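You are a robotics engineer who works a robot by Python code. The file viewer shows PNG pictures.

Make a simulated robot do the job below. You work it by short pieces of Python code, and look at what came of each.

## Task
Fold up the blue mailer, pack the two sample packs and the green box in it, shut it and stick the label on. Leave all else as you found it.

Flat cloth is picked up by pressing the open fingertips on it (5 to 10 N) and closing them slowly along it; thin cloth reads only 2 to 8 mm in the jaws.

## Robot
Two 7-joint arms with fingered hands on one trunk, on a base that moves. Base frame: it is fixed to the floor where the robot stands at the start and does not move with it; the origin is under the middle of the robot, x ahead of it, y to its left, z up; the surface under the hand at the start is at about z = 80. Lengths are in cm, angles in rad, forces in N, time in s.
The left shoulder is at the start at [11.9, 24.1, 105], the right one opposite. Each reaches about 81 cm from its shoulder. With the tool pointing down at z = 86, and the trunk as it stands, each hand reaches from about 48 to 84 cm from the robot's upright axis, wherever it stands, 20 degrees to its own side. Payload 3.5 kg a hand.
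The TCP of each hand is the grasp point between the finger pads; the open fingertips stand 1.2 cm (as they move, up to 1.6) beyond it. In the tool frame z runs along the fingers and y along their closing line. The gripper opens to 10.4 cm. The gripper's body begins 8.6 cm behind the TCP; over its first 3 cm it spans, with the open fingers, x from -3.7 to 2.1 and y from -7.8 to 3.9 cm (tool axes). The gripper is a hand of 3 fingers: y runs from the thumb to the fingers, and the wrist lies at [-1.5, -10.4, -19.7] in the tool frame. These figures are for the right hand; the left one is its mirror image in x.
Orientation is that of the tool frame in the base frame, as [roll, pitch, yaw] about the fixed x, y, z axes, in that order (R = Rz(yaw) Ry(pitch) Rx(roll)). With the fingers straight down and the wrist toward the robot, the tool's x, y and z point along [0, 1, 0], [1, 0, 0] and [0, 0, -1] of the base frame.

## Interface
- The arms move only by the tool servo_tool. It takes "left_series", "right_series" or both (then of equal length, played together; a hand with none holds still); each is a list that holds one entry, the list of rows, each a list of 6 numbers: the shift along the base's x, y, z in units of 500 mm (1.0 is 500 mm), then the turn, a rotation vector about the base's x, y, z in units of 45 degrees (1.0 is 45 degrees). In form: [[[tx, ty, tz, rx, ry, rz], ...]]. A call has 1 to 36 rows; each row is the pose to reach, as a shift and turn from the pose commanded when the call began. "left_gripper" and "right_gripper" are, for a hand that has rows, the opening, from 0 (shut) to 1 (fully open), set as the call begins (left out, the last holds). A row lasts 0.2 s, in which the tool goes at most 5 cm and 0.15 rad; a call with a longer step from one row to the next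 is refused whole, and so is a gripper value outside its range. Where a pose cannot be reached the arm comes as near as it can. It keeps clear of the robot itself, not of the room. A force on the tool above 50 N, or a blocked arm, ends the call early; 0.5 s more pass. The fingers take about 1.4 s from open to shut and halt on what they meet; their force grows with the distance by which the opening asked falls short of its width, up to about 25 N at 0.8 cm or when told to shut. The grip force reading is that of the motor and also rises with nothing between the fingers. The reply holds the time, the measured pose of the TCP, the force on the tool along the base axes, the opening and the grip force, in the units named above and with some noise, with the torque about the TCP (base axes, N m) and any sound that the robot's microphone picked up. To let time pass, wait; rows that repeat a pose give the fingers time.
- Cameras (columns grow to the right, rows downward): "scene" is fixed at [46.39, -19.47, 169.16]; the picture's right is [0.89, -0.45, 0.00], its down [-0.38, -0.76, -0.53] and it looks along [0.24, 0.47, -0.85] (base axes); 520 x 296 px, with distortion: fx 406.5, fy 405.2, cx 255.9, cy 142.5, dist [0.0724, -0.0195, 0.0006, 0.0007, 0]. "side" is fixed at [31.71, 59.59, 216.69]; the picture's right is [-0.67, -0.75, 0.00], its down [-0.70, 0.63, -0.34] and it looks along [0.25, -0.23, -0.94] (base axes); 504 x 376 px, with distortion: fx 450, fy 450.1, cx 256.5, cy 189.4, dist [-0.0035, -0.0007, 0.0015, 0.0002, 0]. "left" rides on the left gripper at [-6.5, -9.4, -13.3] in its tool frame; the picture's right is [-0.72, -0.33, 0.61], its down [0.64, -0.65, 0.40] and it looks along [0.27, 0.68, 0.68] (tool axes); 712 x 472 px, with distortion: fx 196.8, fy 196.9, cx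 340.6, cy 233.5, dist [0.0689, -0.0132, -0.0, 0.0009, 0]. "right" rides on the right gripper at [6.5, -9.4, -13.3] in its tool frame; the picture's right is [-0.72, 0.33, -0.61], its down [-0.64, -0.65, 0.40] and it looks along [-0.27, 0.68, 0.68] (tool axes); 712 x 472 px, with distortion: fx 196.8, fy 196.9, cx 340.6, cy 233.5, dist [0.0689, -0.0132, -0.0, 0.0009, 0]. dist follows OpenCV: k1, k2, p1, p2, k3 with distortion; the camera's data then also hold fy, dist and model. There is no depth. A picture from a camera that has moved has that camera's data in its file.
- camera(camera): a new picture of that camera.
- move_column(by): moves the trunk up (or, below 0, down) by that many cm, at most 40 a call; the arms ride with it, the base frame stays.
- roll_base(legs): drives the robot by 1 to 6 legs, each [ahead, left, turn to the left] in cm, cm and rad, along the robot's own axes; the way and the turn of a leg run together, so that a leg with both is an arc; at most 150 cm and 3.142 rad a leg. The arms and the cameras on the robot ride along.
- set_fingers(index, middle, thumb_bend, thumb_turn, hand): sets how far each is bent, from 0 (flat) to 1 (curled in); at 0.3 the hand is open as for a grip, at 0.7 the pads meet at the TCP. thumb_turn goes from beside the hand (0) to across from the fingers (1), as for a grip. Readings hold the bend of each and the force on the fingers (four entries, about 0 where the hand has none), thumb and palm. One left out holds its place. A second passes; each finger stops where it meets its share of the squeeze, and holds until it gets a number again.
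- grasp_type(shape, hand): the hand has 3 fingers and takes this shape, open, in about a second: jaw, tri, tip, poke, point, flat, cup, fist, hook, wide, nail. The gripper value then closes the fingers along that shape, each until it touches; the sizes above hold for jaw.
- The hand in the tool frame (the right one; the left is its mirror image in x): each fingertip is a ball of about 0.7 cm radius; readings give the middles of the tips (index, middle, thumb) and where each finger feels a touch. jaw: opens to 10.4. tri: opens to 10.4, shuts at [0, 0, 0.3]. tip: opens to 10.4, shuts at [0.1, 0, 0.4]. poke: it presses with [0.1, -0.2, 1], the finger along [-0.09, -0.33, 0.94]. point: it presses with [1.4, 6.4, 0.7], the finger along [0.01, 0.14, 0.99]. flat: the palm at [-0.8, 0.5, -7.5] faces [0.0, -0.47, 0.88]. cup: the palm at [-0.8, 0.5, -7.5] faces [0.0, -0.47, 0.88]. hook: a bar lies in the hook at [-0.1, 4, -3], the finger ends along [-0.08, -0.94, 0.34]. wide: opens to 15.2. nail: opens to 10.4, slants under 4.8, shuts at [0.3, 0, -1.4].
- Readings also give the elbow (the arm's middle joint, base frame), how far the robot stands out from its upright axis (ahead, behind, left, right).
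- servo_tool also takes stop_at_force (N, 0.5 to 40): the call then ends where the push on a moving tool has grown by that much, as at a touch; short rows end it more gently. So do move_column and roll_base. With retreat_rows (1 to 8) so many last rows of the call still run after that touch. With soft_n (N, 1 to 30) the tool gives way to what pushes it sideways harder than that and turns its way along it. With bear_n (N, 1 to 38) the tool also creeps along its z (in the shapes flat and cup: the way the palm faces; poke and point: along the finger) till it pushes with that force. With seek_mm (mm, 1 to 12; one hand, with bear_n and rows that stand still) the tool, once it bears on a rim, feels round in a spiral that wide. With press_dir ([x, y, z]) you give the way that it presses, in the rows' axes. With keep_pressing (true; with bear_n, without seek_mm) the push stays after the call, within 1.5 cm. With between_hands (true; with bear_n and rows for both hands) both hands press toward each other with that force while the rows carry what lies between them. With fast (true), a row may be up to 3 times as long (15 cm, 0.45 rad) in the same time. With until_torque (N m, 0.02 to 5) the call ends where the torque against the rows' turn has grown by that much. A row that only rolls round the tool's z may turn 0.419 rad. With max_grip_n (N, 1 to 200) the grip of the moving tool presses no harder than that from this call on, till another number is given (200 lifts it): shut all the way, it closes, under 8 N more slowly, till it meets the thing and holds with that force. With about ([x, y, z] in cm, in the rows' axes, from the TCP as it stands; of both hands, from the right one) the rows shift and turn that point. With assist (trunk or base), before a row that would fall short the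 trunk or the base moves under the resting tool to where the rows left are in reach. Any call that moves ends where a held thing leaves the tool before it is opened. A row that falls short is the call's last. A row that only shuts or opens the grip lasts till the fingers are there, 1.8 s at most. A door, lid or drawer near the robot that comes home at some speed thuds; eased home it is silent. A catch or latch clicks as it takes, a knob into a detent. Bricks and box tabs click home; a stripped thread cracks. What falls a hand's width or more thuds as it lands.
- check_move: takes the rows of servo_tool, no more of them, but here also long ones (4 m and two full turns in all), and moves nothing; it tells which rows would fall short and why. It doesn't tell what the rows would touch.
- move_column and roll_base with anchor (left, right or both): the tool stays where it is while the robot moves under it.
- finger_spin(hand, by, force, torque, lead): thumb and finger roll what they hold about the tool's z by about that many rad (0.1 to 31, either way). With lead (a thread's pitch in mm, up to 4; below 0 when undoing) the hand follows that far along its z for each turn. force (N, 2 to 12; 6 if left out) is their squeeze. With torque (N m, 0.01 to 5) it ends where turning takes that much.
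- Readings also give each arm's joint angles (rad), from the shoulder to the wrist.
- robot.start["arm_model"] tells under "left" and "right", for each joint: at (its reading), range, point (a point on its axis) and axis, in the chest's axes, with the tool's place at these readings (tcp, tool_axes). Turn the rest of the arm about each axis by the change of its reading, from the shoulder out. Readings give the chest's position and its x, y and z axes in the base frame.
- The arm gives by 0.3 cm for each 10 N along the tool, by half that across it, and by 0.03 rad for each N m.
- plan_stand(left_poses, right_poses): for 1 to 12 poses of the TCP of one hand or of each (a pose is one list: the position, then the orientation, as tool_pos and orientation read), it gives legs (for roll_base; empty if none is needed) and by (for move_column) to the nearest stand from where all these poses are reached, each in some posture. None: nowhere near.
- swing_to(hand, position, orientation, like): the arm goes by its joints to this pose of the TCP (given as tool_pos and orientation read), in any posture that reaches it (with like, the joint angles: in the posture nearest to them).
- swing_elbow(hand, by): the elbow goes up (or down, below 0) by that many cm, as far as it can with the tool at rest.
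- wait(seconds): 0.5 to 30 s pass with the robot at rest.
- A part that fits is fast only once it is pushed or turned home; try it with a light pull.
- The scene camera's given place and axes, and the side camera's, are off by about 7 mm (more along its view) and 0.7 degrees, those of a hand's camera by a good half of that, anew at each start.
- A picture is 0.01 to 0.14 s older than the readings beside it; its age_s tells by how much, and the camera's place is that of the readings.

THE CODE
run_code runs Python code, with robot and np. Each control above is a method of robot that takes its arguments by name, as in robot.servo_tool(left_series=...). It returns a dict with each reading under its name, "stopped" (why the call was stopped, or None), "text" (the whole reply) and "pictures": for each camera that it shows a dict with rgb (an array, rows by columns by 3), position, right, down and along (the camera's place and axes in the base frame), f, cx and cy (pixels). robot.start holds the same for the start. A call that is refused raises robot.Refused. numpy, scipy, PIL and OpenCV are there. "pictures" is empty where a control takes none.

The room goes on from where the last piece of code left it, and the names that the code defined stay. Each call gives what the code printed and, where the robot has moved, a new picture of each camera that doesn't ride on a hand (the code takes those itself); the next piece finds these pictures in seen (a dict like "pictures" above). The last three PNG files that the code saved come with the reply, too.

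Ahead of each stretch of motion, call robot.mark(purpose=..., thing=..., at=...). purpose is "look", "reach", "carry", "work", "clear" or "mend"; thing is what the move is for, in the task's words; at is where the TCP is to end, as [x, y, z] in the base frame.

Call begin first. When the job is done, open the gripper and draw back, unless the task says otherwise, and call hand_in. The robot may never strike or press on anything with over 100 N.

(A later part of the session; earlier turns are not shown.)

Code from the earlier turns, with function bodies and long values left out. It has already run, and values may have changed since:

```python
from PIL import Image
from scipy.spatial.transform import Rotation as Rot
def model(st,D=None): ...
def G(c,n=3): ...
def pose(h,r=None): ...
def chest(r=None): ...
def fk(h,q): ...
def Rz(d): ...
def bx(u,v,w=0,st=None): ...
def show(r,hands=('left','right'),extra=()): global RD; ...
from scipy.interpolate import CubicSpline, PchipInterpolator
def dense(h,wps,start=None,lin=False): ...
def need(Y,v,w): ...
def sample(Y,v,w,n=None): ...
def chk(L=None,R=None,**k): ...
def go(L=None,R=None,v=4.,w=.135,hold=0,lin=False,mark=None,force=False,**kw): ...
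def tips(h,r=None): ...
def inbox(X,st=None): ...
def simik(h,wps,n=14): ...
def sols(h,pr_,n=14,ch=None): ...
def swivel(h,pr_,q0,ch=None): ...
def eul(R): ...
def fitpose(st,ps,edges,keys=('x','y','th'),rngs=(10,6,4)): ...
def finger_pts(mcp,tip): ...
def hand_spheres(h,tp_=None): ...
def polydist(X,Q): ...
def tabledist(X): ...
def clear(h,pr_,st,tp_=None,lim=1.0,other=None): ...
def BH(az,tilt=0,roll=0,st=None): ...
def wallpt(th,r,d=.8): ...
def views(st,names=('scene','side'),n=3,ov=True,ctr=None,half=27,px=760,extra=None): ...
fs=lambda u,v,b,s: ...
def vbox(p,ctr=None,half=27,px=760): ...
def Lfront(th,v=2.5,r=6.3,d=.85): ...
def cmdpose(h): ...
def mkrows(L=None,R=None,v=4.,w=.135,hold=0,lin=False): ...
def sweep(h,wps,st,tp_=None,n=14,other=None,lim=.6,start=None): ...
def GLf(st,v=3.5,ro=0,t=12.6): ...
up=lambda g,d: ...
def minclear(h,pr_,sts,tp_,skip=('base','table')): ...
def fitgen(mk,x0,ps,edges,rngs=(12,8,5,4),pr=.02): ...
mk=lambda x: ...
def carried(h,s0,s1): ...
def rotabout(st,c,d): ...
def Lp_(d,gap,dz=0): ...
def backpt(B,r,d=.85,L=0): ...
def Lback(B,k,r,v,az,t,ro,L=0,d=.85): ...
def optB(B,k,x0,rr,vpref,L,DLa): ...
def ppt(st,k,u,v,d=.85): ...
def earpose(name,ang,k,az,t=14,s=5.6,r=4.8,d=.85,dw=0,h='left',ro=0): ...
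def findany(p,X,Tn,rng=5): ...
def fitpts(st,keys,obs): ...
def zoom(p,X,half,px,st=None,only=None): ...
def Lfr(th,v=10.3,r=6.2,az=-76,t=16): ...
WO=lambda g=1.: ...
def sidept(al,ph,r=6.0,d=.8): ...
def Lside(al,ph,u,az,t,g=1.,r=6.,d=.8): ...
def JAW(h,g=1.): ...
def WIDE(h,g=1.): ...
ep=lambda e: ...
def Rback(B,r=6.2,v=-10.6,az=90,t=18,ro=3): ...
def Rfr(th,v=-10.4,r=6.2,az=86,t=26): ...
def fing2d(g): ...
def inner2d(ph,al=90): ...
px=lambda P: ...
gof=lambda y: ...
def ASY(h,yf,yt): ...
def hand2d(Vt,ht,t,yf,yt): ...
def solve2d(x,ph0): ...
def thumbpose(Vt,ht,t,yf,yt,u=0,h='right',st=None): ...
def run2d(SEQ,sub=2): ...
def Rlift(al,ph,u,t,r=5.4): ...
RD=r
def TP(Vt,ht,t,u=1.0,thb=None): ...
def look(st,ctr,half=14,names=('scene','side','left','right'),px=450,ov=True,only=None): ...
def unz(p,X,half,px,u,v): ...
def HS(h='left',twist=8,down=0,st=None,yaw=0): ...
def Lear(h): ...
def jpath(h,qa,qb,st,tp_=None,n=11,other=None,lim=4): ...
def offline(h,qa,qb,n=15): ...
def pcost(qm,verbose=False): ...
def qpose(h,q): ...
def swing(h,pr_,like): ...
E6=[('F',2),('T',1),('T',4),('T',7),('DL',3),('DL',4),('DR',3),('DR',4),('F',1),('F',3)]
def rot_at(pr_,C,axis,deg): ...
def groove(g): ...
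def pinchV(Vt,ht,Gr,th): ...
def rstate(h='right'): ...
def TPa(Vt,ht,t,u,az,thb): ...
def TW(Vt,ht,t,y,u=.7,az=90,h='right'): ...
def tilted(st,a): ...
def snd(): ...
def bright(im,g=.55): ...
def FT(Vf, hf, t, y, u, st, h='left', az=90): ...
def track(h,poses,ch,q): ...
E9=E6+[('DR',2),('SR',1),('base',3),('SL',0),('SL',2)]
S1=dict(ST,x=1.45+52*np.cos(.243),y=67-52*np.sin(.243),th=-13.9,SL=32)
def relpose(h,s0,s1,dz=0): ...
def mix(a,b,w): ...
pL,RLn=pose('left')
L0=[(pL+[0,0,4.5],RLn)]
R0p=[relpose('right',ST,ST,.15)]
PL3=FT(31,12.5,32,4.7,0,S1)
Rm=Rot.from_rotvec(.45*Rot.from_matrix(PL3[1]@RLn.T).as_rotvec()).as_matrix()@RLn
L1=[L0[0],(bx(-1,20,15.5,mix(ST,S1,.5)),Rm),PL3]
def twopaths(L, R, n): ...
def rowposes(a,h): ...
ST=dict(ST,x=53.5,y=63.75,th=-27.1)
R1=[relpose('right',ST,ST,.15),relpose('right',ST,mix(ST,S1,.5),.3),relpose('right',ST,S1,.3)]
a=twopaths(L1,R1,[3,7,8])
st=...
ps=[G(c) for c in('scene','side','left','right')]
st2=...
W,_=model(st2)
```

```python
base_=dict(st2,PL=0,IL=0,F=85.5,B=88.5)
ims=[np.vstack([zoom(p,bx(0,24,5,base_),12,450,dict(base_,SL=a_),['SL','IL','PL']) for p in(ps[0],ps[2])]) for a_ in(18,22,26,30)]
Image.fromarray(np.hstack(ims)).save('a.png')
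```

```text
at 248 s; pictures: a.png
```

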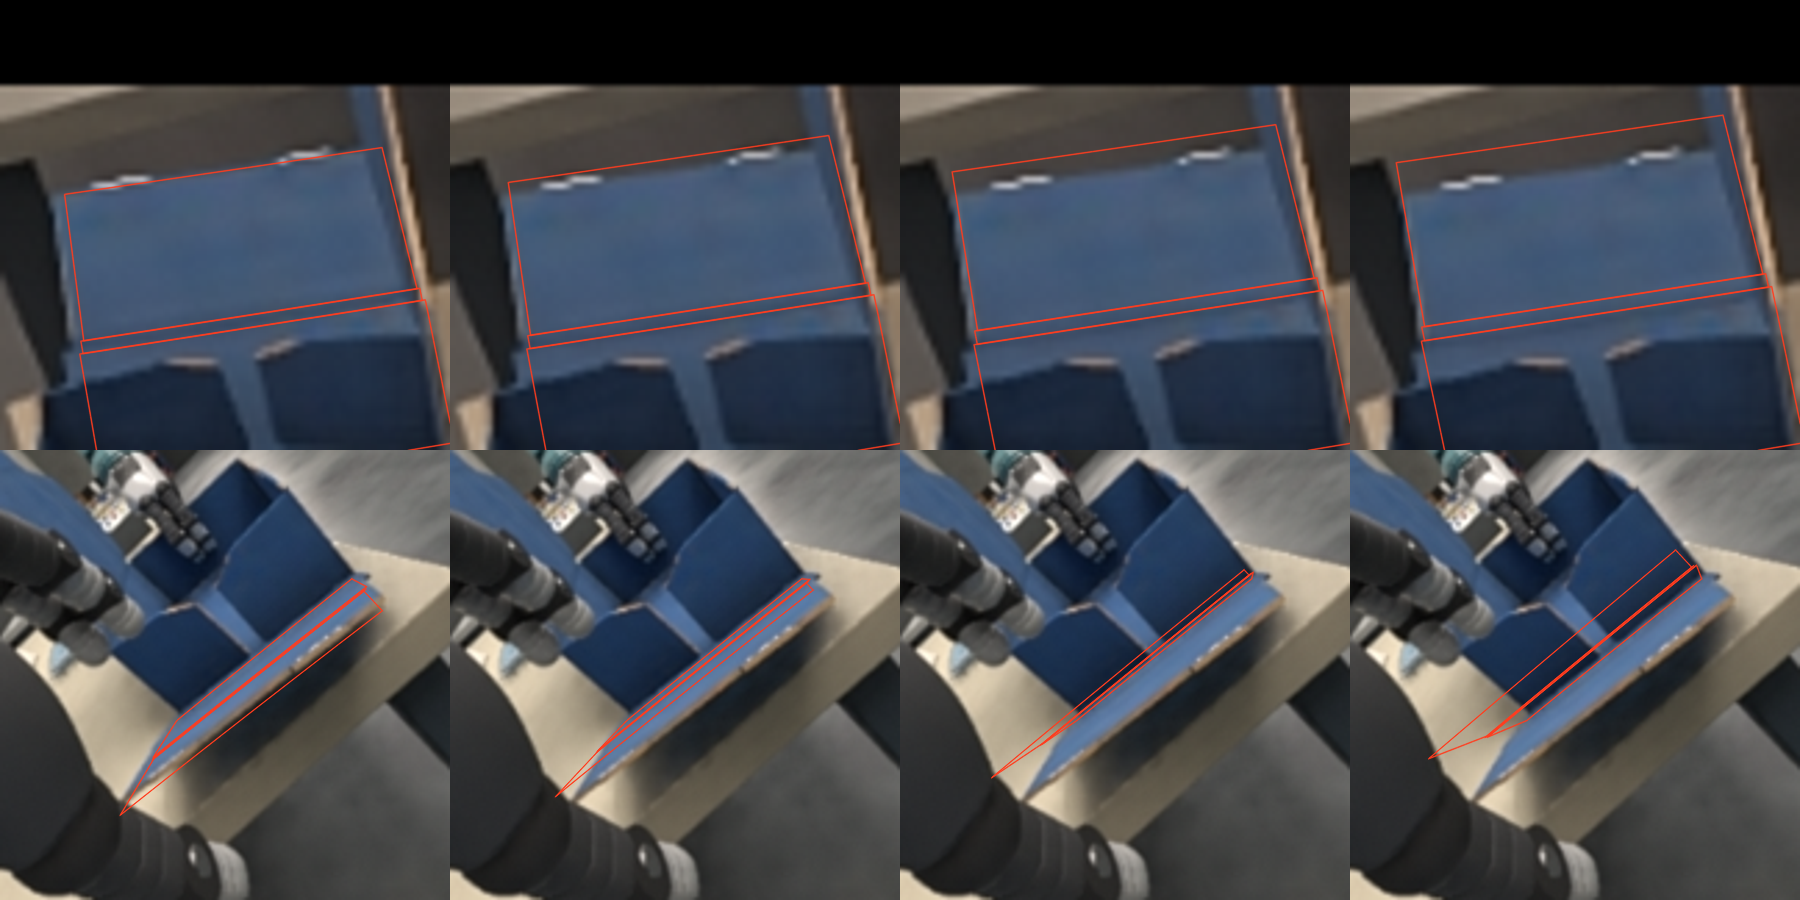

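```python
ST=dict(base_,SL=19,x=52.0,y=54.65)
ps=[G(c,6) for c in('scene','side','left','right')]
EL=[('DL',1),('DL',2),('DL',3),('DL',4),('DR',2),('DR',3),('DR',4),('T',1),('T',4),('T',7),('F',2),('SL',0),('SL',2),('IL',0),('IL',2),('IL',1),('SR',1)]
st=fitpose(ST,ps[:2],EL,keys=('x','y','th','F','B','DL','DR','T','SL'),rngs=(3,3))
st_=fitpose(st,ps,EL,keys=('x','y','th','F','B','DL','DR','T','SL'),rngs=(4,3))
ims=[zoom(p,bx(8,15,14,st),12,450,s) for s in(None,st) for p in ps]
Image.fromarray(np.vstack([np.hstack(ims[:4]),np.hstack(ims[4:])])).save('a.png')
for s_ in(st,st_):
    W,T_=model(s_); print('DL',[inbox(x,s_).round(2).tolist() for x in W['DL'][1:5]])
print([inbox(p['position'],st).round(1) for p in ps])
```

```text
n [52, 61] med 0.25 {'x': 52.35, 'y': 54.56, 'z': 80.1, 'th': -12.29, 'F': 81.98, 'B': 89.52, 'LID': -0.35, 'DL': 2.08, 'BL': 79.87, 'FL': 80.0, 'SL': 1.95, 'PL': 0, 'IL': 0, 'BR': 90, 'FR': 90, 'SR': 90, 'PR': 90, 'IR': 90, 'DR': 4.82, 'T': -0.15}
n [41, 61, 28, 4] med 0.36 {'x': 52.12, 'y': 54.73, 'z': 80.1, 'th': -12.95, 'F': 83.05, 'B': 88.84, 'LID': -0.35, 'DL': -5.35, 'BL': 79.87, 'FL': 80.0, 'SL': 1.56, 'PL': 0, 'IL': 0, 'BR': 90, 'FR': 90, 'SR': 90, 'PR': 90, 'IR': 90, 'DR': 2.82, 'T': 0.26}
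DL [[8.22, 13.8, 8.75], [8.17, 15.9, 10.65], [8.13, 18.57, 14.86], [8.22, 18.57, 20.65]]
DL [[8.59, 13.79, 8.75], [8.84, 15.88, 10.64], [9.2, 18.54, 14.83], [9.35, 18.54, 20.63]]
[array([  9.9, -73. ,  88.9]), array([-21. ,   0.6, 136.2]), array([-6.3, 49.8, 16.5]), array([ -7. , -23.6,  16.4])]
at 248 s; pictures: a.png
```

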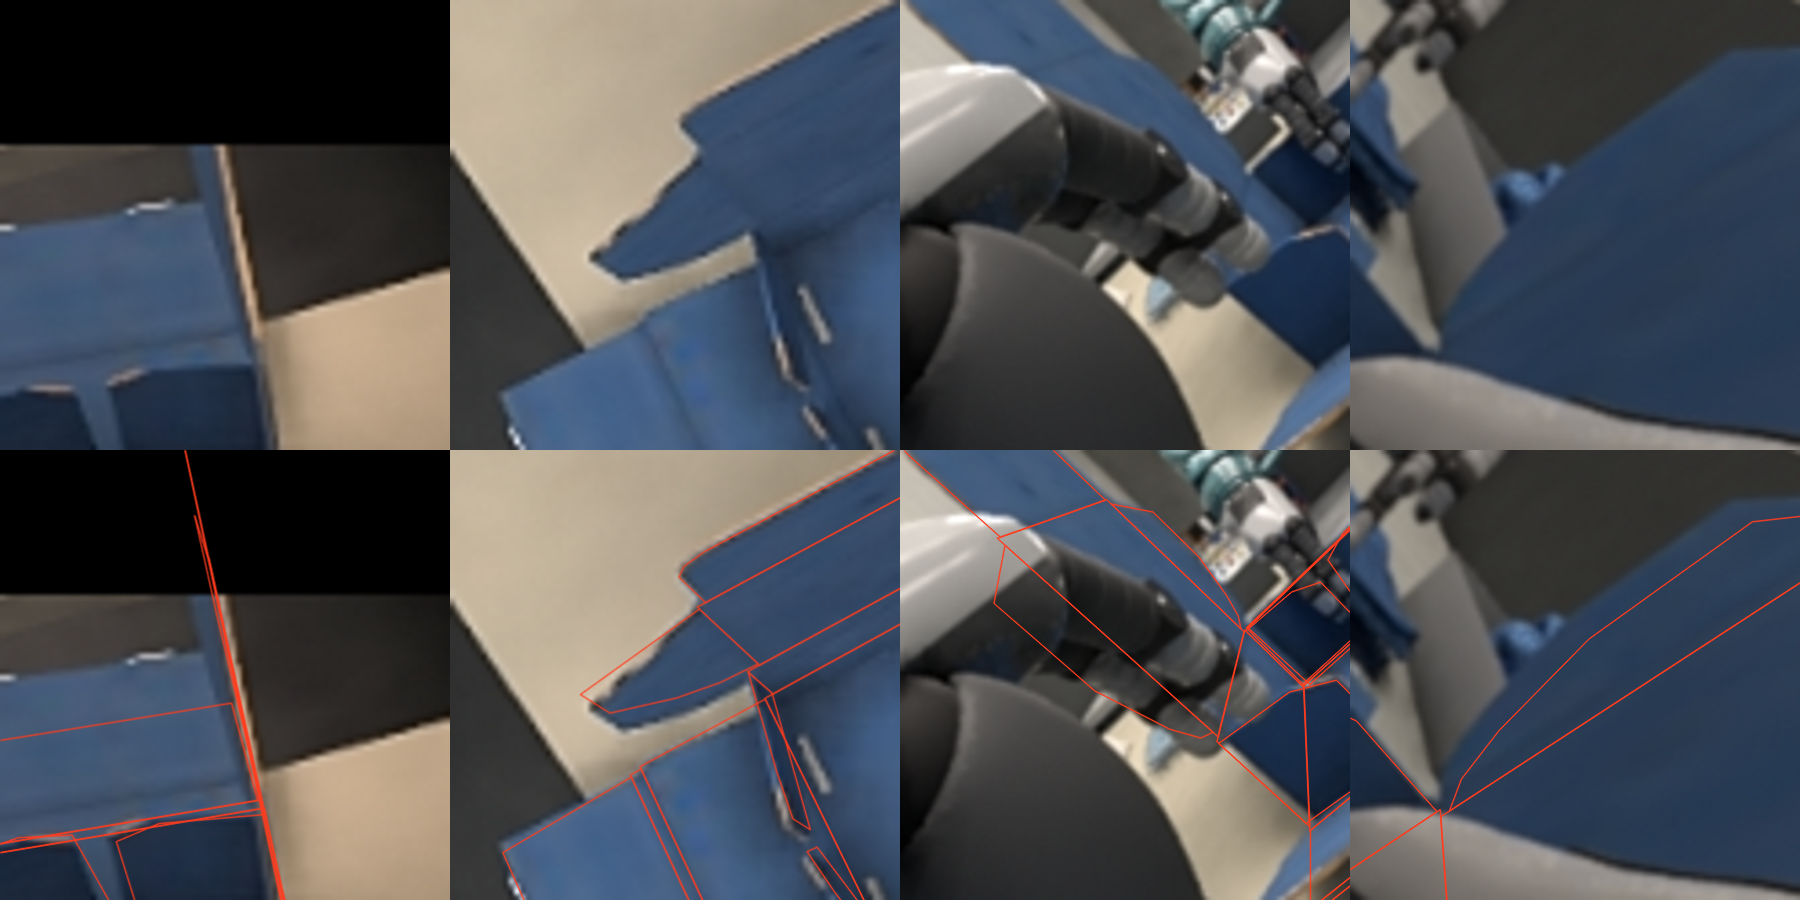

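```python
ST=dict(ST,DL=11,DR=1,SL=19)
Lw=[FT(21,16,40,4.7,2.8,ST),FT(17.4,17,42,4.7,4.4,ST),FT(17.4,17,42,4.7,7.6,ST),FT(21.5,15.5,38,4.7,6.3,ST),FT(29.3,9.5,28,4.7,2,ST),FT(30.2,4.3,26,4.7,0,ST)]
pr,Rr=pose('right'); Rd=(pr+[0,0,-.75],Rr)
a=twopaths(Lw,[Rd]*6,[4,2,4,2,4,3]); print(robot.check_move(**a)['text'])
for i,P in enumerate(rowposes(a,'left')): print(i,clear('left',P,ST,lim=.8),end='; ')
print(); print(track('left',rowposes(a,'left')[::3],chest(),RD['left_joint angles']))
P=rowposes(a,'left')[-1]; print('wrist',P[0]+P[1]@[1.5,-10.4,-19.7],'thumb',P[0]+P[1]@[0,-4.8,.2])
```

```text
left max step 3.1 cm 0.052 rad
right max step 0.3 cm 0.000 rad
every row is in reach
left fingertips at the last pose, as now bent (base frame): [[58.0, 84.3, 84.4], [59.7, 83.9, 84.4], [60.5, 92.4, 80.3]]
right fingertips at the last pose, as now bent (base frame): [[49.0, 43.3, 82.6], [50.7, 43.0, 82.6], [49.2, 41.4, 82.7]]
0 {}; 1 {}; 2 {}; 3 {}; 4 {}; 5 {}; 6 {'DL:middle': 0.5}; 7 {'DL:middle': -0.6}; 8 {'DL:index': 0.4, 'DL:middle': -0.2}; 9 {'DL:index': 0.0, 'DL:middle': 0.2}; 10 {'DL:index': 0.4, 'DL:middle': 0.1}; 11 {}; 12 {}; 13 {}; 14 {}; 15 {}; 16 {}; 17 {}; 18 {}; 
(['0.52(j6)', '0.69(j6)', '0.75(j6)', '0.67(j6)', '0.56(j6)', '0.51(j6)', '0.57(j6)'], array([ 1.51,  1.19, -1.41,  1.23, -0.53,  1.44,  1.43]))
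wrist [ 65.11 105.57  95.81] thumb [60.54 92.51 80.38]
at 248 s; pictures: scene, side
```

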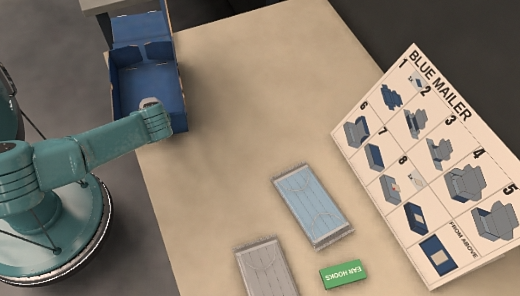

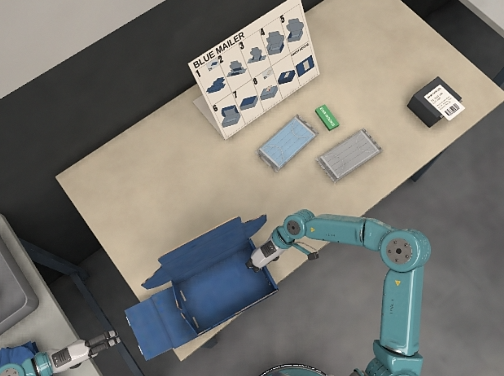

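```python
Lw[-1]=FT(29.8,4.4,26,4.7,0,ST); Lw[-2]=FT(29.4,9.5,28,4.7,2,ST)
a=twopaths(Lw,[Rd]*6,[4,2,4,2,4,3])
robot.mark(purpose='reach',thing='blue mailer: left side wall, brushing the lid flap out of its way',at=[round(float(x),1) for x in Lw[-1][0]])
show(robot.servo_tool(**a)); snd()
ps=[G(c,4) for c in('scene','side','left','right')]
s_=dict(ST,DL=3,LID=-4)
ims=[zoom(p,bx(3,19,9,ST),17,450,s) for s in(None,s_) for p in ps]
Image.fromarray(np.vstack([np.hstack(ims[:4]),np.hstack(ims[4:])])).save('a.png')
```

```text
left max step 3.2 cm 0.052 rad
right max step 0.3 cm 0.000 rad
t=252.6 stopped=None
 left p=[59.62, 87.95, 82.86] F=[-0.1, 0.3, -0.5] T=[0.02, -0.02, 0.01] open=8.03 ff=[0.1, 0.1, 0.0, 0.0, 0.1, 0.0] q=[ 1.58  1.19 -1.5   1.24 -0.48  1.41  1.41]
 right p=[49.53, 42.02, 83.32] F=[0.6, -0.2, 6.1] T=[0.06, 0.0, -0.01] open=1.09 ff=[14.8, 6.8, 0.0, 0.1, 22.0, 0.1] q=[ 2.33  0.66 -2.36  1.71 -0.4   0.68  1.81]
  right_touch: [[0.73, 0.67, 0.29], [-0.97, 0.63, 0.26], [0.05, -0.16, 0.06]]
  left joints allow a turn about the tool's z of: [4.887, -1.222]
  right joints allow a turn about the tool's z of: [0.349, -5.411]
sound: []
at 253 s; pictures: scene, side, a.png
```

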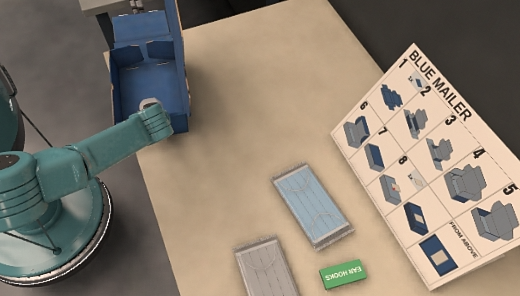

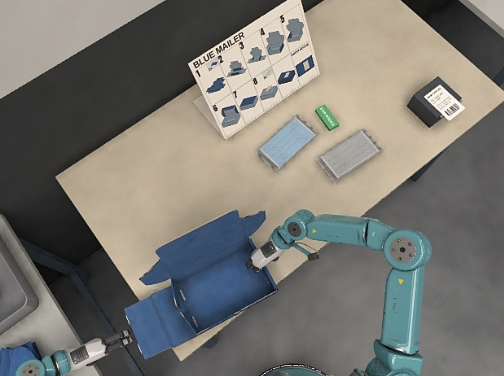

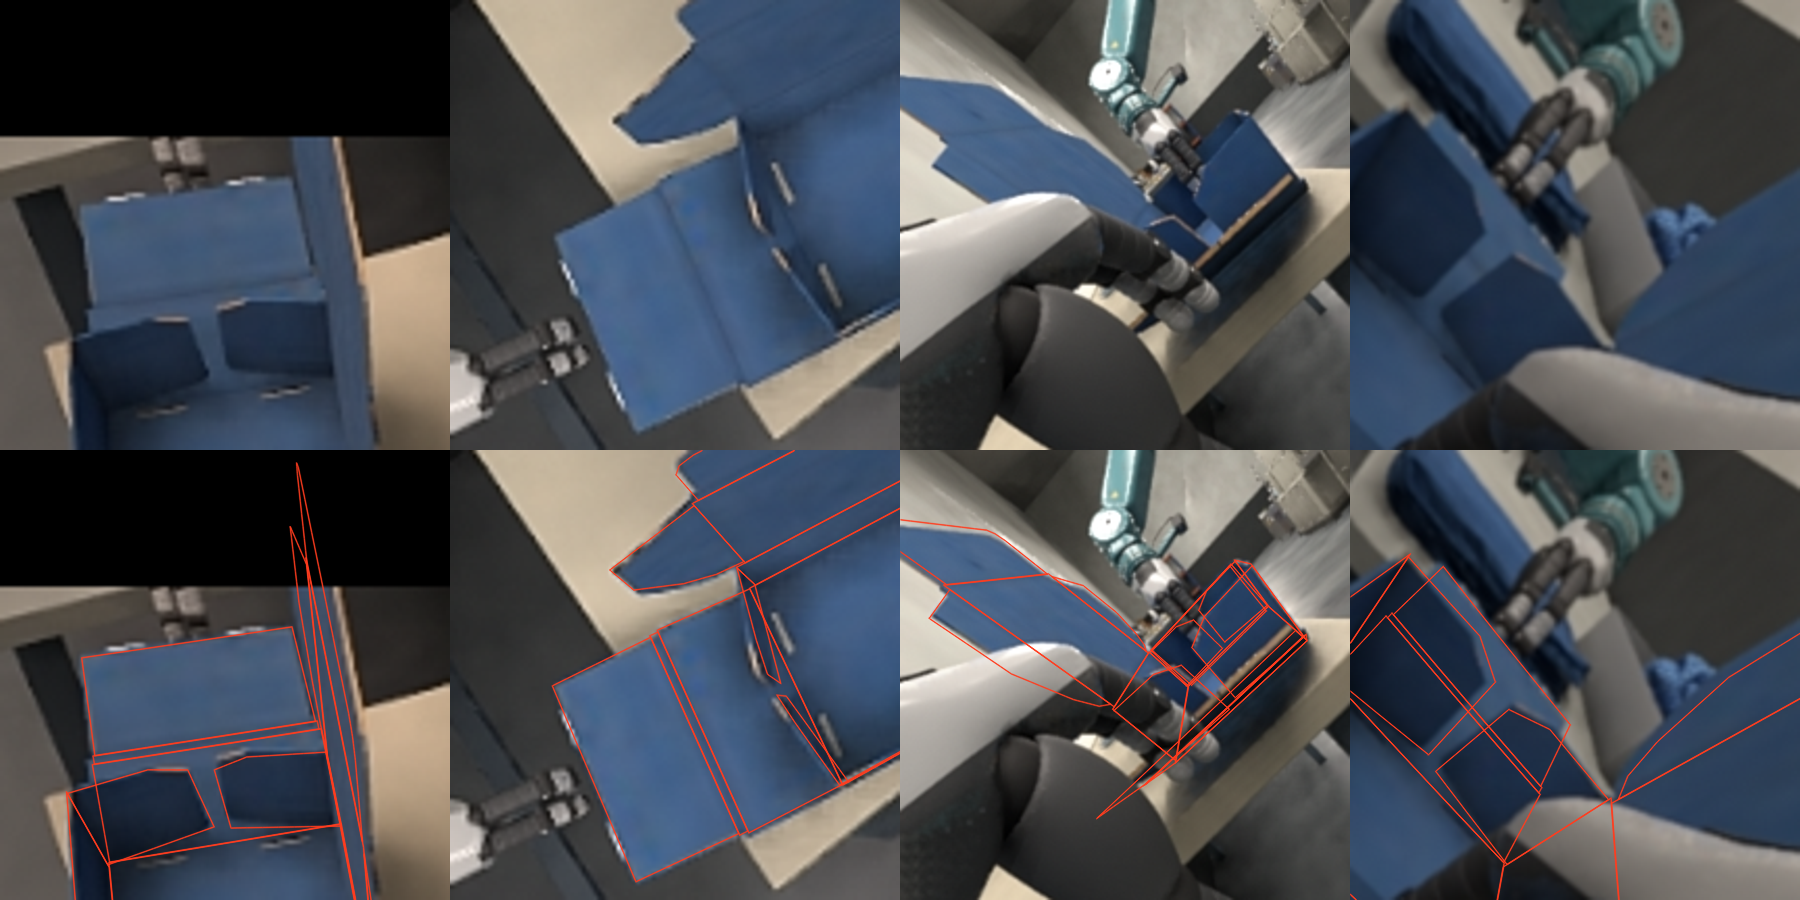

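```python
ST=dict(ST,DL=5,LID=-5.5)
arc=lambda a_,R_=14.6:(12.9+R_*np.cos(np.radians(a_)),R_*np.sin(np.radians(a_)))
Lw=[FT(27.3,4.4,26,4.7,0,ST)]+[FT(*arc(a_),t,4.7,0,ST) for a_,t in((35,35),(55,45),(75,51))]+[FT(12.6,14.4,53,4.7,0,ST)]
go(L=Lw,v=2.2,mark=('work','blue mailer: raise the left side wall and roll its inner wall over the ears'))
rstate('left')
look(dict(ST,SL=90,PL=4,IL=4),bx(0,12,8),half=16)
```

```text
t=255.5 stopped=None
 left p=[55.09, 70.19, 90.96] F=[0.0, 0.9, -0.2] T=[0.02, 0.0, 0.01] open=7.99 ff=[0.6, 0.0, 0.1, 0.0, 0.0, 0.0] q=[ 1.46  1.07 -1.39  1.6  -0.1   1.04  1.4 ]
  left_touch: [[-1.01, 5.0, 1.12], None, None]
  right_touch: [[0.51, 0.58, 0.36], [-1.09, 0.57, 0.2], [0.02, -0.4, 0.26]]
  left joints allow a turn about the tool's z of: [4.887, -1.222]
tips [[-1.07, 12.73, 14.3], [0.57, 12.75, 14.25], [-0.54, 18.43, 6.93]] touch [[-1.52, 11.93, 14.17], None, None] tilt 52.9
at 255 s; pictures: scene, side, a.png
```

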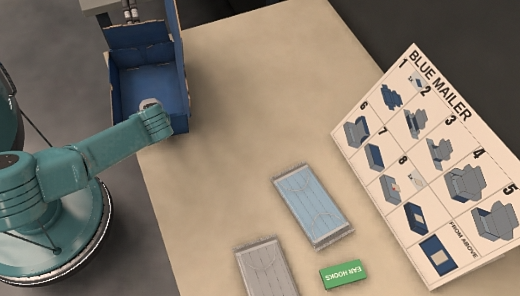

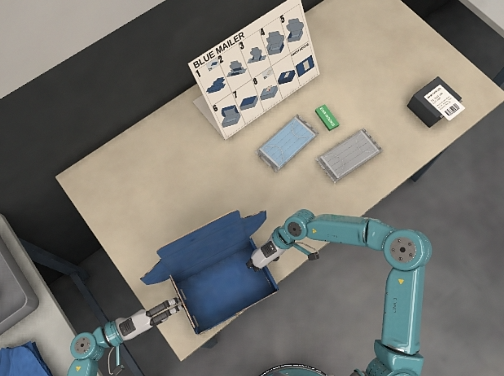

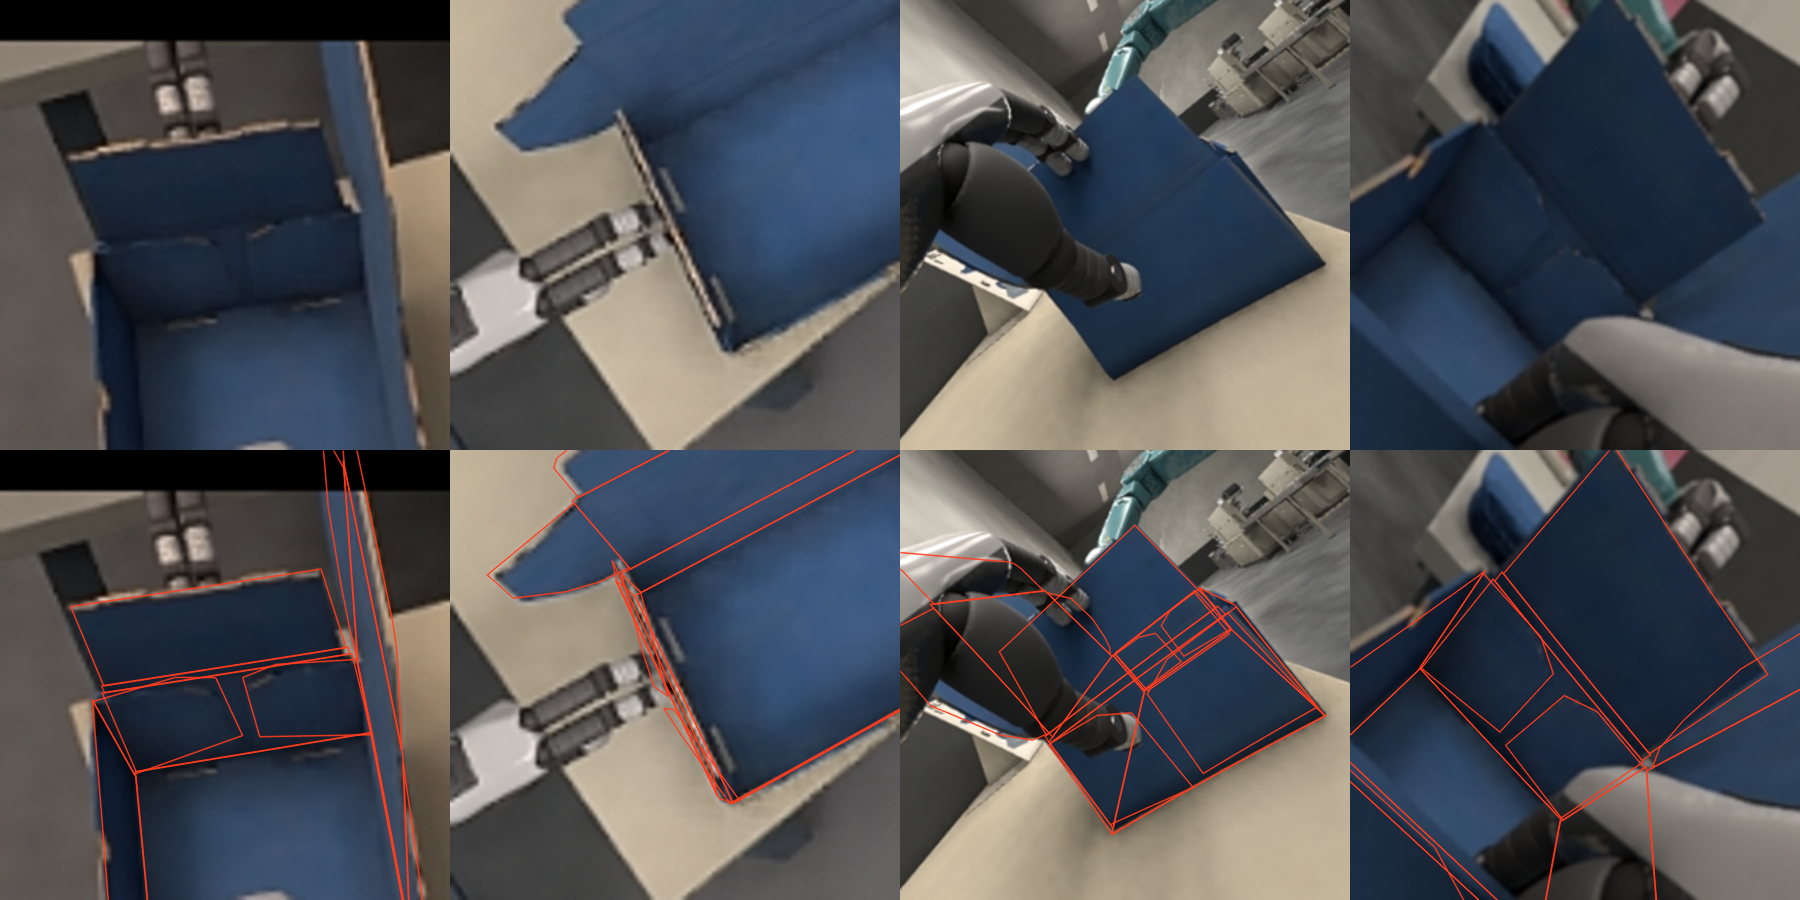

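```python
go(L=[FT(11.0,14.1,53,4.7,.2,ST),FT(8.9,12.8,50,4.7,.2,ST)],v=1.2); rstate('left')
look(dict(ST,SL=92,PL=24,IL=24,FL=90,BL=90),bx(0,12,8),half=14)
```

```text
t=257.0 stopped=None
 left p=[54.84, 66.61, 89.63] F=[0.6, 1.1, 1.1] T=[-0.1, 0.03, 0.03] open=8.02 ff=[0.0, 2.3, 0.1, 0.0, 0.0, 0.0] q=[ 1.52  1.01 -1.46  1.64 -0.12  0.92  1.4 ]
  left_touch: [None, [0.68, 4.76, 1.26], None]
  right_touch: [[0.47, 0.59, 0.35], [-1.04, 0.62, 0.26], [-0.08, -0.34, 0.24]]
  left joints allow a turn about the tool's z of: [5.061, -4.363]
tips [[-0.5, 9.03, 12.83], [1.14, 9.06, 12.79], [0.04, 15.06, 5.72]] touch [None, [0.74, 8.28, 12.39], None] tilt 50.3
at 257 s; pictures: scene, side, a.png
```

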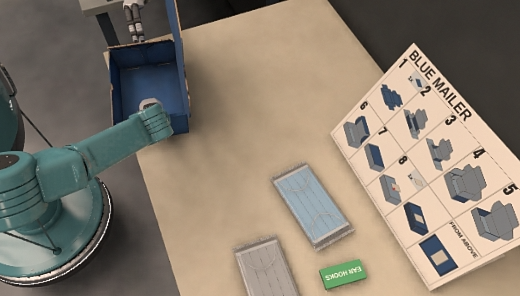

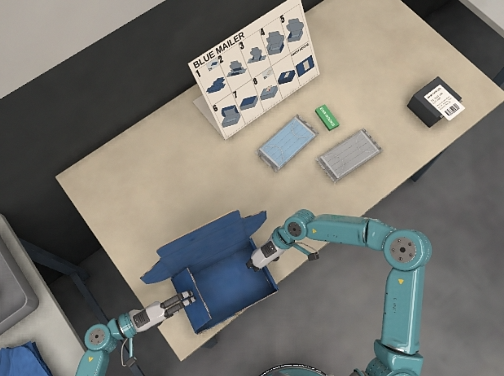

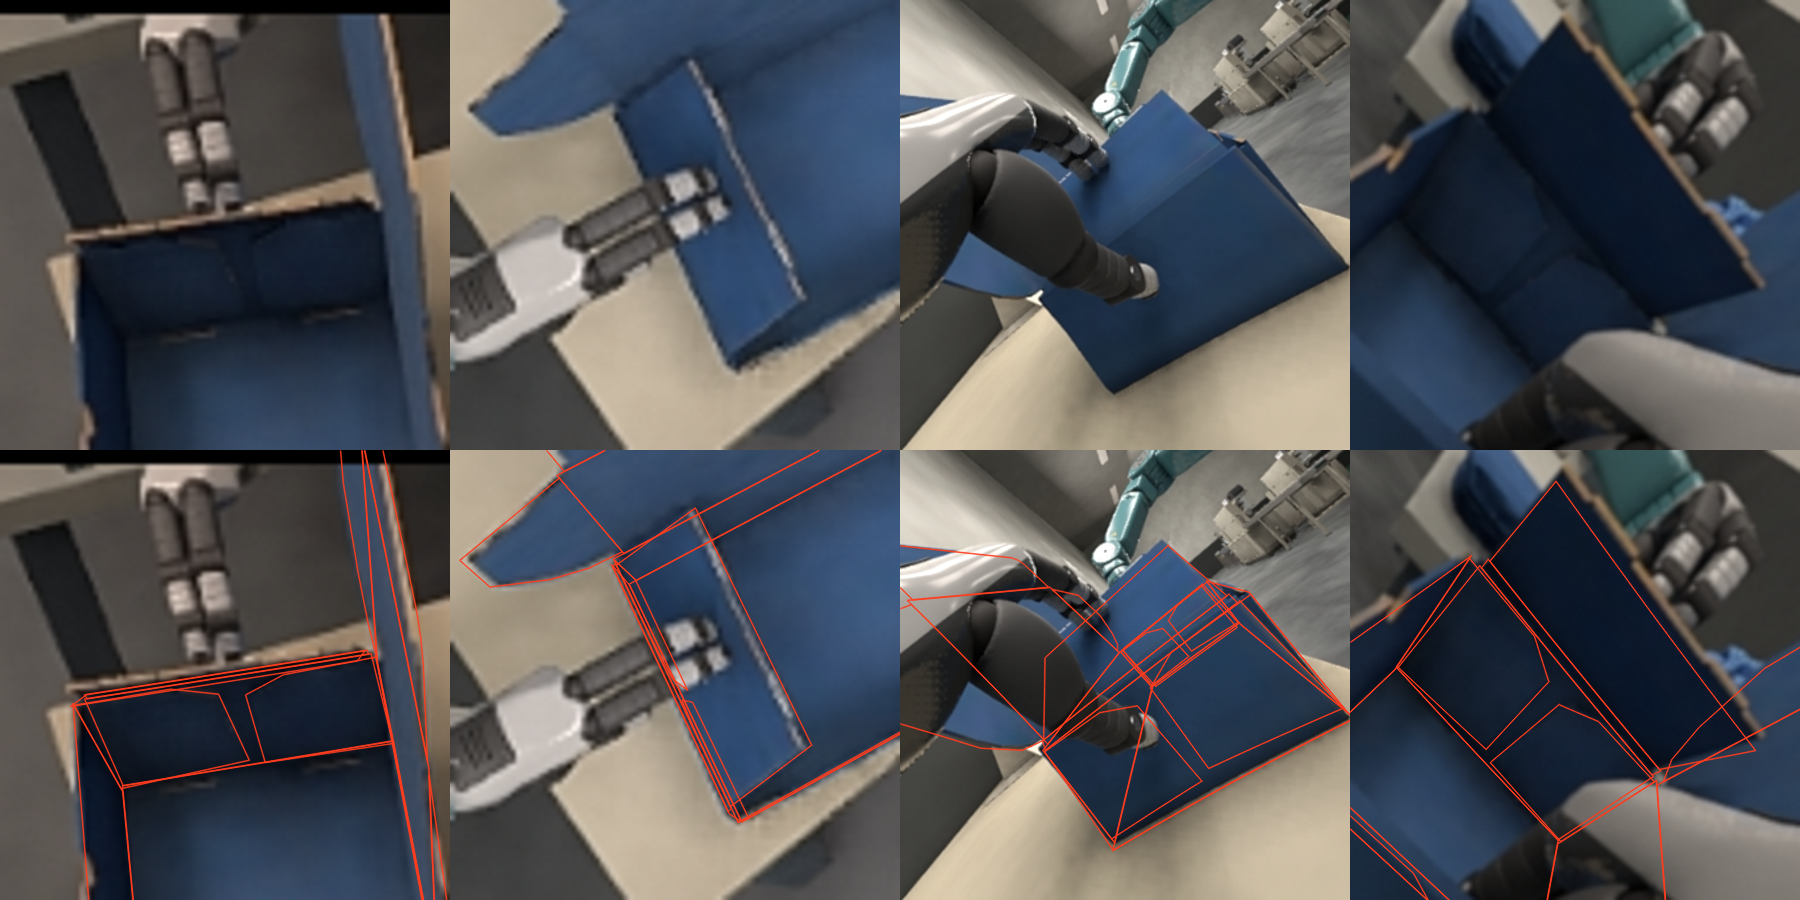

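```python
TWL=lambda Vt,ht,t,y: TW(Vt,ht,t,y,u=-.1,h='left')
go(L=[TWL(14.2,4.6,43,4.7),TWL(14.2,4.1,30,4.7)],w=.1); rstate('left')
go(L=[TWL(14.4,4.0,17,3.8)],w=.09,left_gripper=gof(3.8)); rstate('left')
go(L=[TWL(14.3,3.6,7,2.9)],w=.08,left_gripper=gof(2.9)); rstate('left')
look(dict(ST,SL=90,PL=68,IL=68,FL=90,BL=90),bx(0,11,5),half=13)
```

```text
t=258.6 stopped=None
 left p=[54.33, 64.6, 87.12] F=[-0.4, 0.1, 2.7] T=[-0.12, 0.02, -0.01] open=8.07 ff=[0.7, 1.0, 0.0, 0.0, 0.0, 0.0] q=[ 1.79  0.94 -1.69  1.72 -0.48  0.77  1.76]
  left_touch: [[-0.57, 4.32, 0.97], [1.21, 4.69, 1.2], None]
  right_touch: [[0.55, 0.61, 0.3], [-1.17, 0.56, 0.19], [0.02, -0.33, 0.17]]
  left joints allow a turn about the tool's z of: [5.411, -0.873]
tips [[-0.54, 6.01, 8.98], [1.15, 5.96, 8.96], [-0.01, 14.14, 4.42]] touch [[-0.55, 5.99, 8.33], [1.23, 5.55, 8.31], None] tilt 29.9
t=260.3 stopped=None
 left p=[54.32, 65.09, 85.54] F=[0.4, -2.4, 1.7] T=[-0.08, 0.01, 0.04] open=6.03 ff=[1.2, 1.4, 0.1, 0.0, 0.0, 0.0] q=[ 1.96  0.88 -1.85  1.76 -0.68  0.75  1.99]
  left_touch: [[-0.56, 3.6, 0.76], [1.24, 3.78, 1.06], None]
  right_touch: [[0.49, 0.55, 0.25], [-1.05, 0.68, 0.13], [0.05, -0.27, 0.13]]
  left joints allow a turn about the tool's z of: [5.411, -0.698]
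tips [[-0.72, 6.7, 6.21], [0.97, 6.74, 6.24], [-0.08, 14.02, 4.18]] touch [[-0.66, 7.03, 5.76], [1.14, 6.77, 5.53], None] tilt 17.0
t=261.8 stopped=None
 left p=[54.5, 65.68, 84.26] F=[0.4, -2.1, 1.2] T=[-0.02, -0.04, 0.04] open=4.79 ff=[2.3, 0.4, 0.0, 0.1, 0.2, 0.0] q=[ 2.08  0.8  -1.96  1.76 -0.81  0.77  2.16]
  left_touch: [[-0.6, 2.89, 0.74], [1.09, 2.98, 0.72], None]
  right_touch: [[0.49, 0.71, 0.34], [-1.11, 0.58, 0.23], [-0.04, -0.25, 0.13]]
  left joints allow a turn about the tool's z of: [5.585, -0.524]
tips [[-0.72, 7.96, 4.21], [1.15, 7.77, 4.26], [-0.13, 13.69, 3.74]] touch [[-0.66, 8.35, 3.78], [1.03, 8.27, 3.8], None] tilt 7.0
at 262 s; pictures: scene, side, a.png
```

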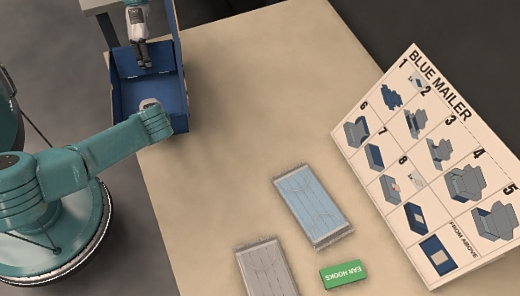

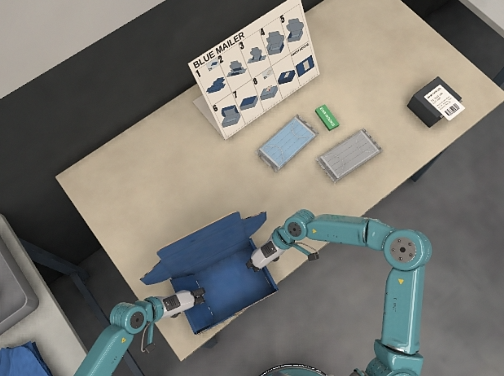

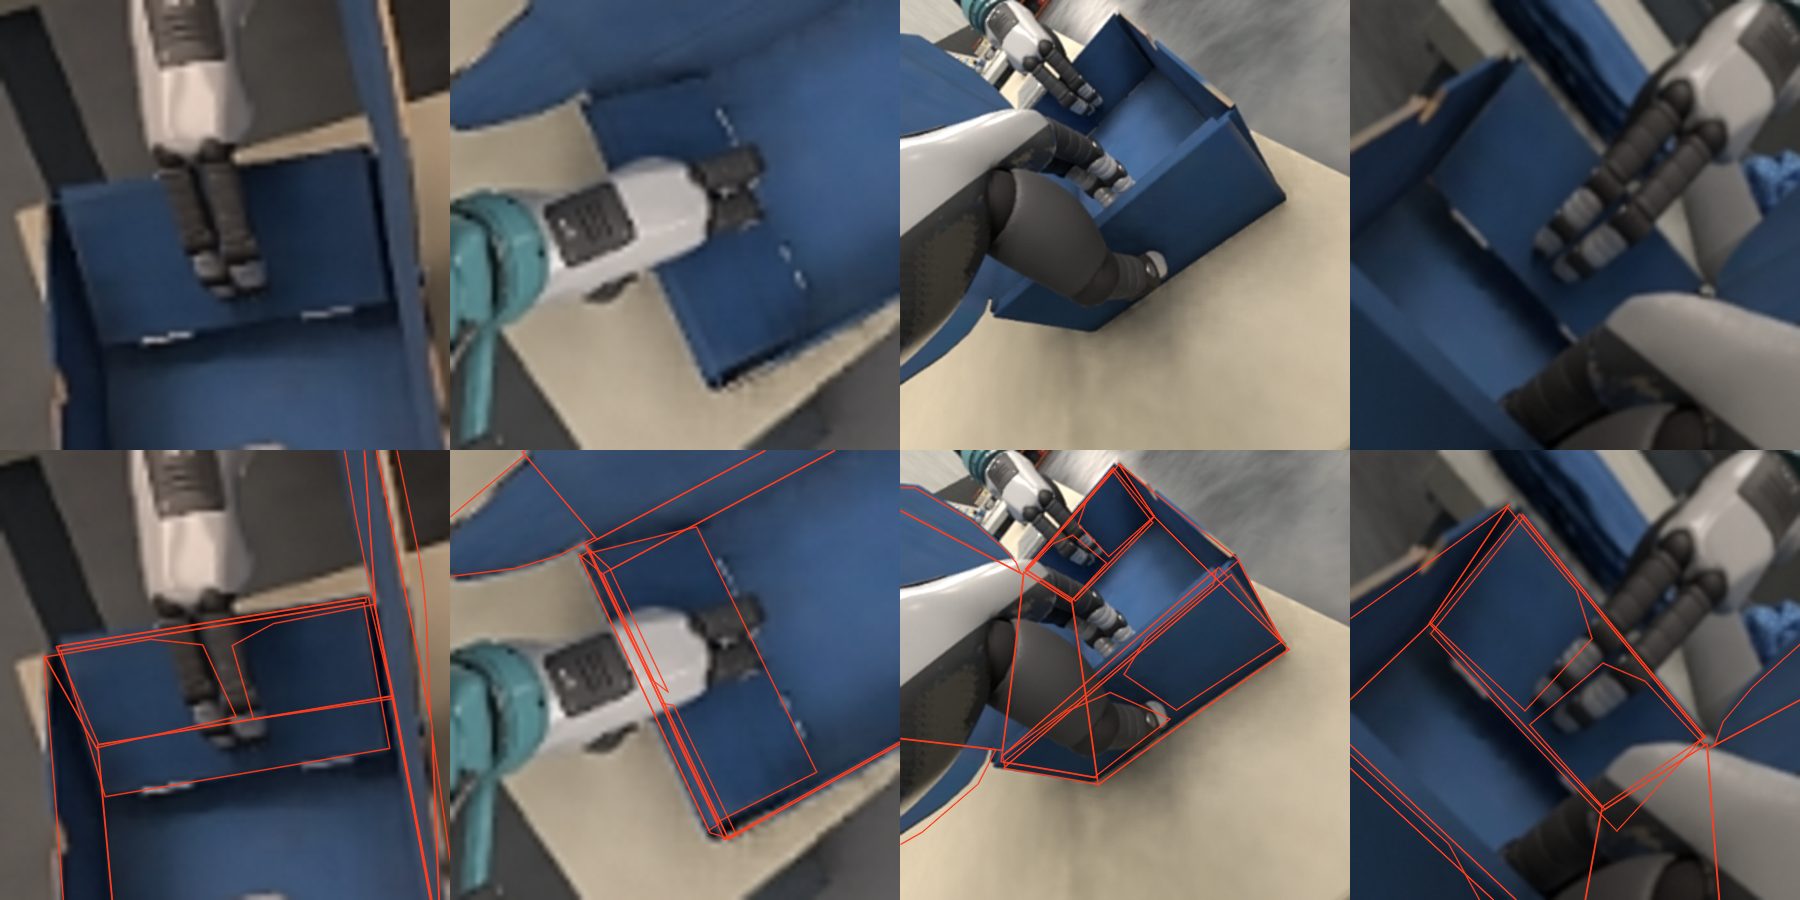

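```python
go(L=[(bx(-.1,11.95,3.5),BH(-90,6))],v=.4,left_gripper=gof(1.9)); rstate('left')
go(L=[(bx(-.1,12.55,3.65),BH(-90,8))],v=.2,hold=4,left_gripper=0.); rstate('left'); snd()
```

```text
t=263.3 stopped=None
 left p=[54.56, 66.42, 83.73] F=[-1.0, -2.0, 0.1] T=[-0.02, 0.03, 0.04] open=3.87 ff=[2.1, 0.4, 0.1, 0.1, 0.0, 0.0] q=[ 2.08  0.81 -1.98  1.76 -0.83  0.77  2.16]
  left_touch: [[-0.57, 2.36, 0.66], [1.06, 2.33, 0.68], None]
  right_touch: [[0.95, 0.68, 0.27], [-1.07, 0.68, 0.22], [0.06, -0.3, 0.08]]
  left joints allow a turn about the tool's z of: [5.585, -0.524]
tips [[-0.82, 9.15, 3.54], [0.94, 9.16, 3.66], [-0.3, 13.8, 3.3]] touch [[-0.74, 9.63, 3.22], [0.89, 9.66, 3.2], None] tilt 6.1
t=265.6 stopped=None
 left p=[54.71, 66.93, 83.85] F=[-0.2, 0.8, -0.4] T=[-0.02, 0.04, 0.07] open=2.14 ff=[12.2, 4.4, 0.0, 0.0, 16.2, 0.1] q=[ 2.05  0.83 -1.95  1.75 -0.8   0.79  2.1 ]
  left_mean force: [-0.31, -1.62, 0.13]
  left_touch: [[-0.6, 1.41, 0.37], [1.12, 1.43, 0.35], [-0.11, -0.52, 0.27]]
  right_mean force: [0.77, 0.06, 6.02]
  right_touch: [[0.7, 0.74, 0.34], [-1.14, 0.72, 0.24], [-0.01, -0.19, 0.08]]
  left joints allow a turn about the tool's z of: [5.411, -0.524]
tips [[-0.75, 10.74, 3.6], [0.92, 10.64, 3.73], [-0.24, 13.54, 3.56]] touch [[-0.75, 11.13, 3.58], [0.97, 11.1, 3.59], [-0.25, 13.05, 3.41]] tilt 7.8
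sound: []
at 266 s; pictures: scene, side
```

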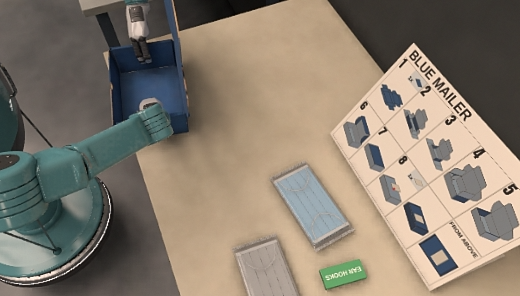

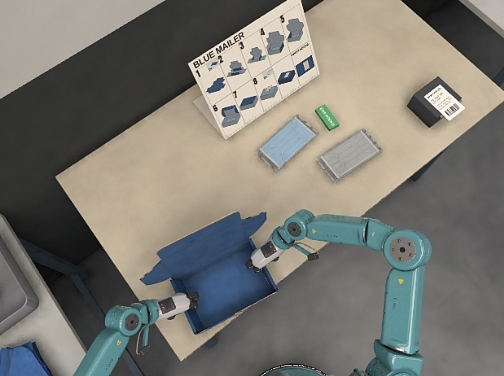

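```python
def nowtips(h):
    o=robot.check_move(**{h+'_series':[[[0]*6]]}); T_=np.array([v for k,v in o.items() if 'fingertips' in k][0]); p,R=pose(h); return (T_-p)@R
print(nowtips('left'),RD['left_fingertips'],RD['left_gripper_force'],RD['right_gripper_force'])
ps=[G(c,5) for c in('scene','side','right')]
Image.fromarray(np.hstack([bright(zoom(p,bx(0,11.5,3),10,600,None)) for p in ps])).save('a.png')
```

```text
[[-0.62  1.28  0.33]
 [ 1.17  1.48  0.25]
 [-0.04 -0.6   0.17]] [[-0.6, 1.8, 0.4], [1.07, 1.91, 0.28], [-0.11, -0.98, 0.06]] 24.4 24.7
at 266 s; pictures: scene, side, a.png
```

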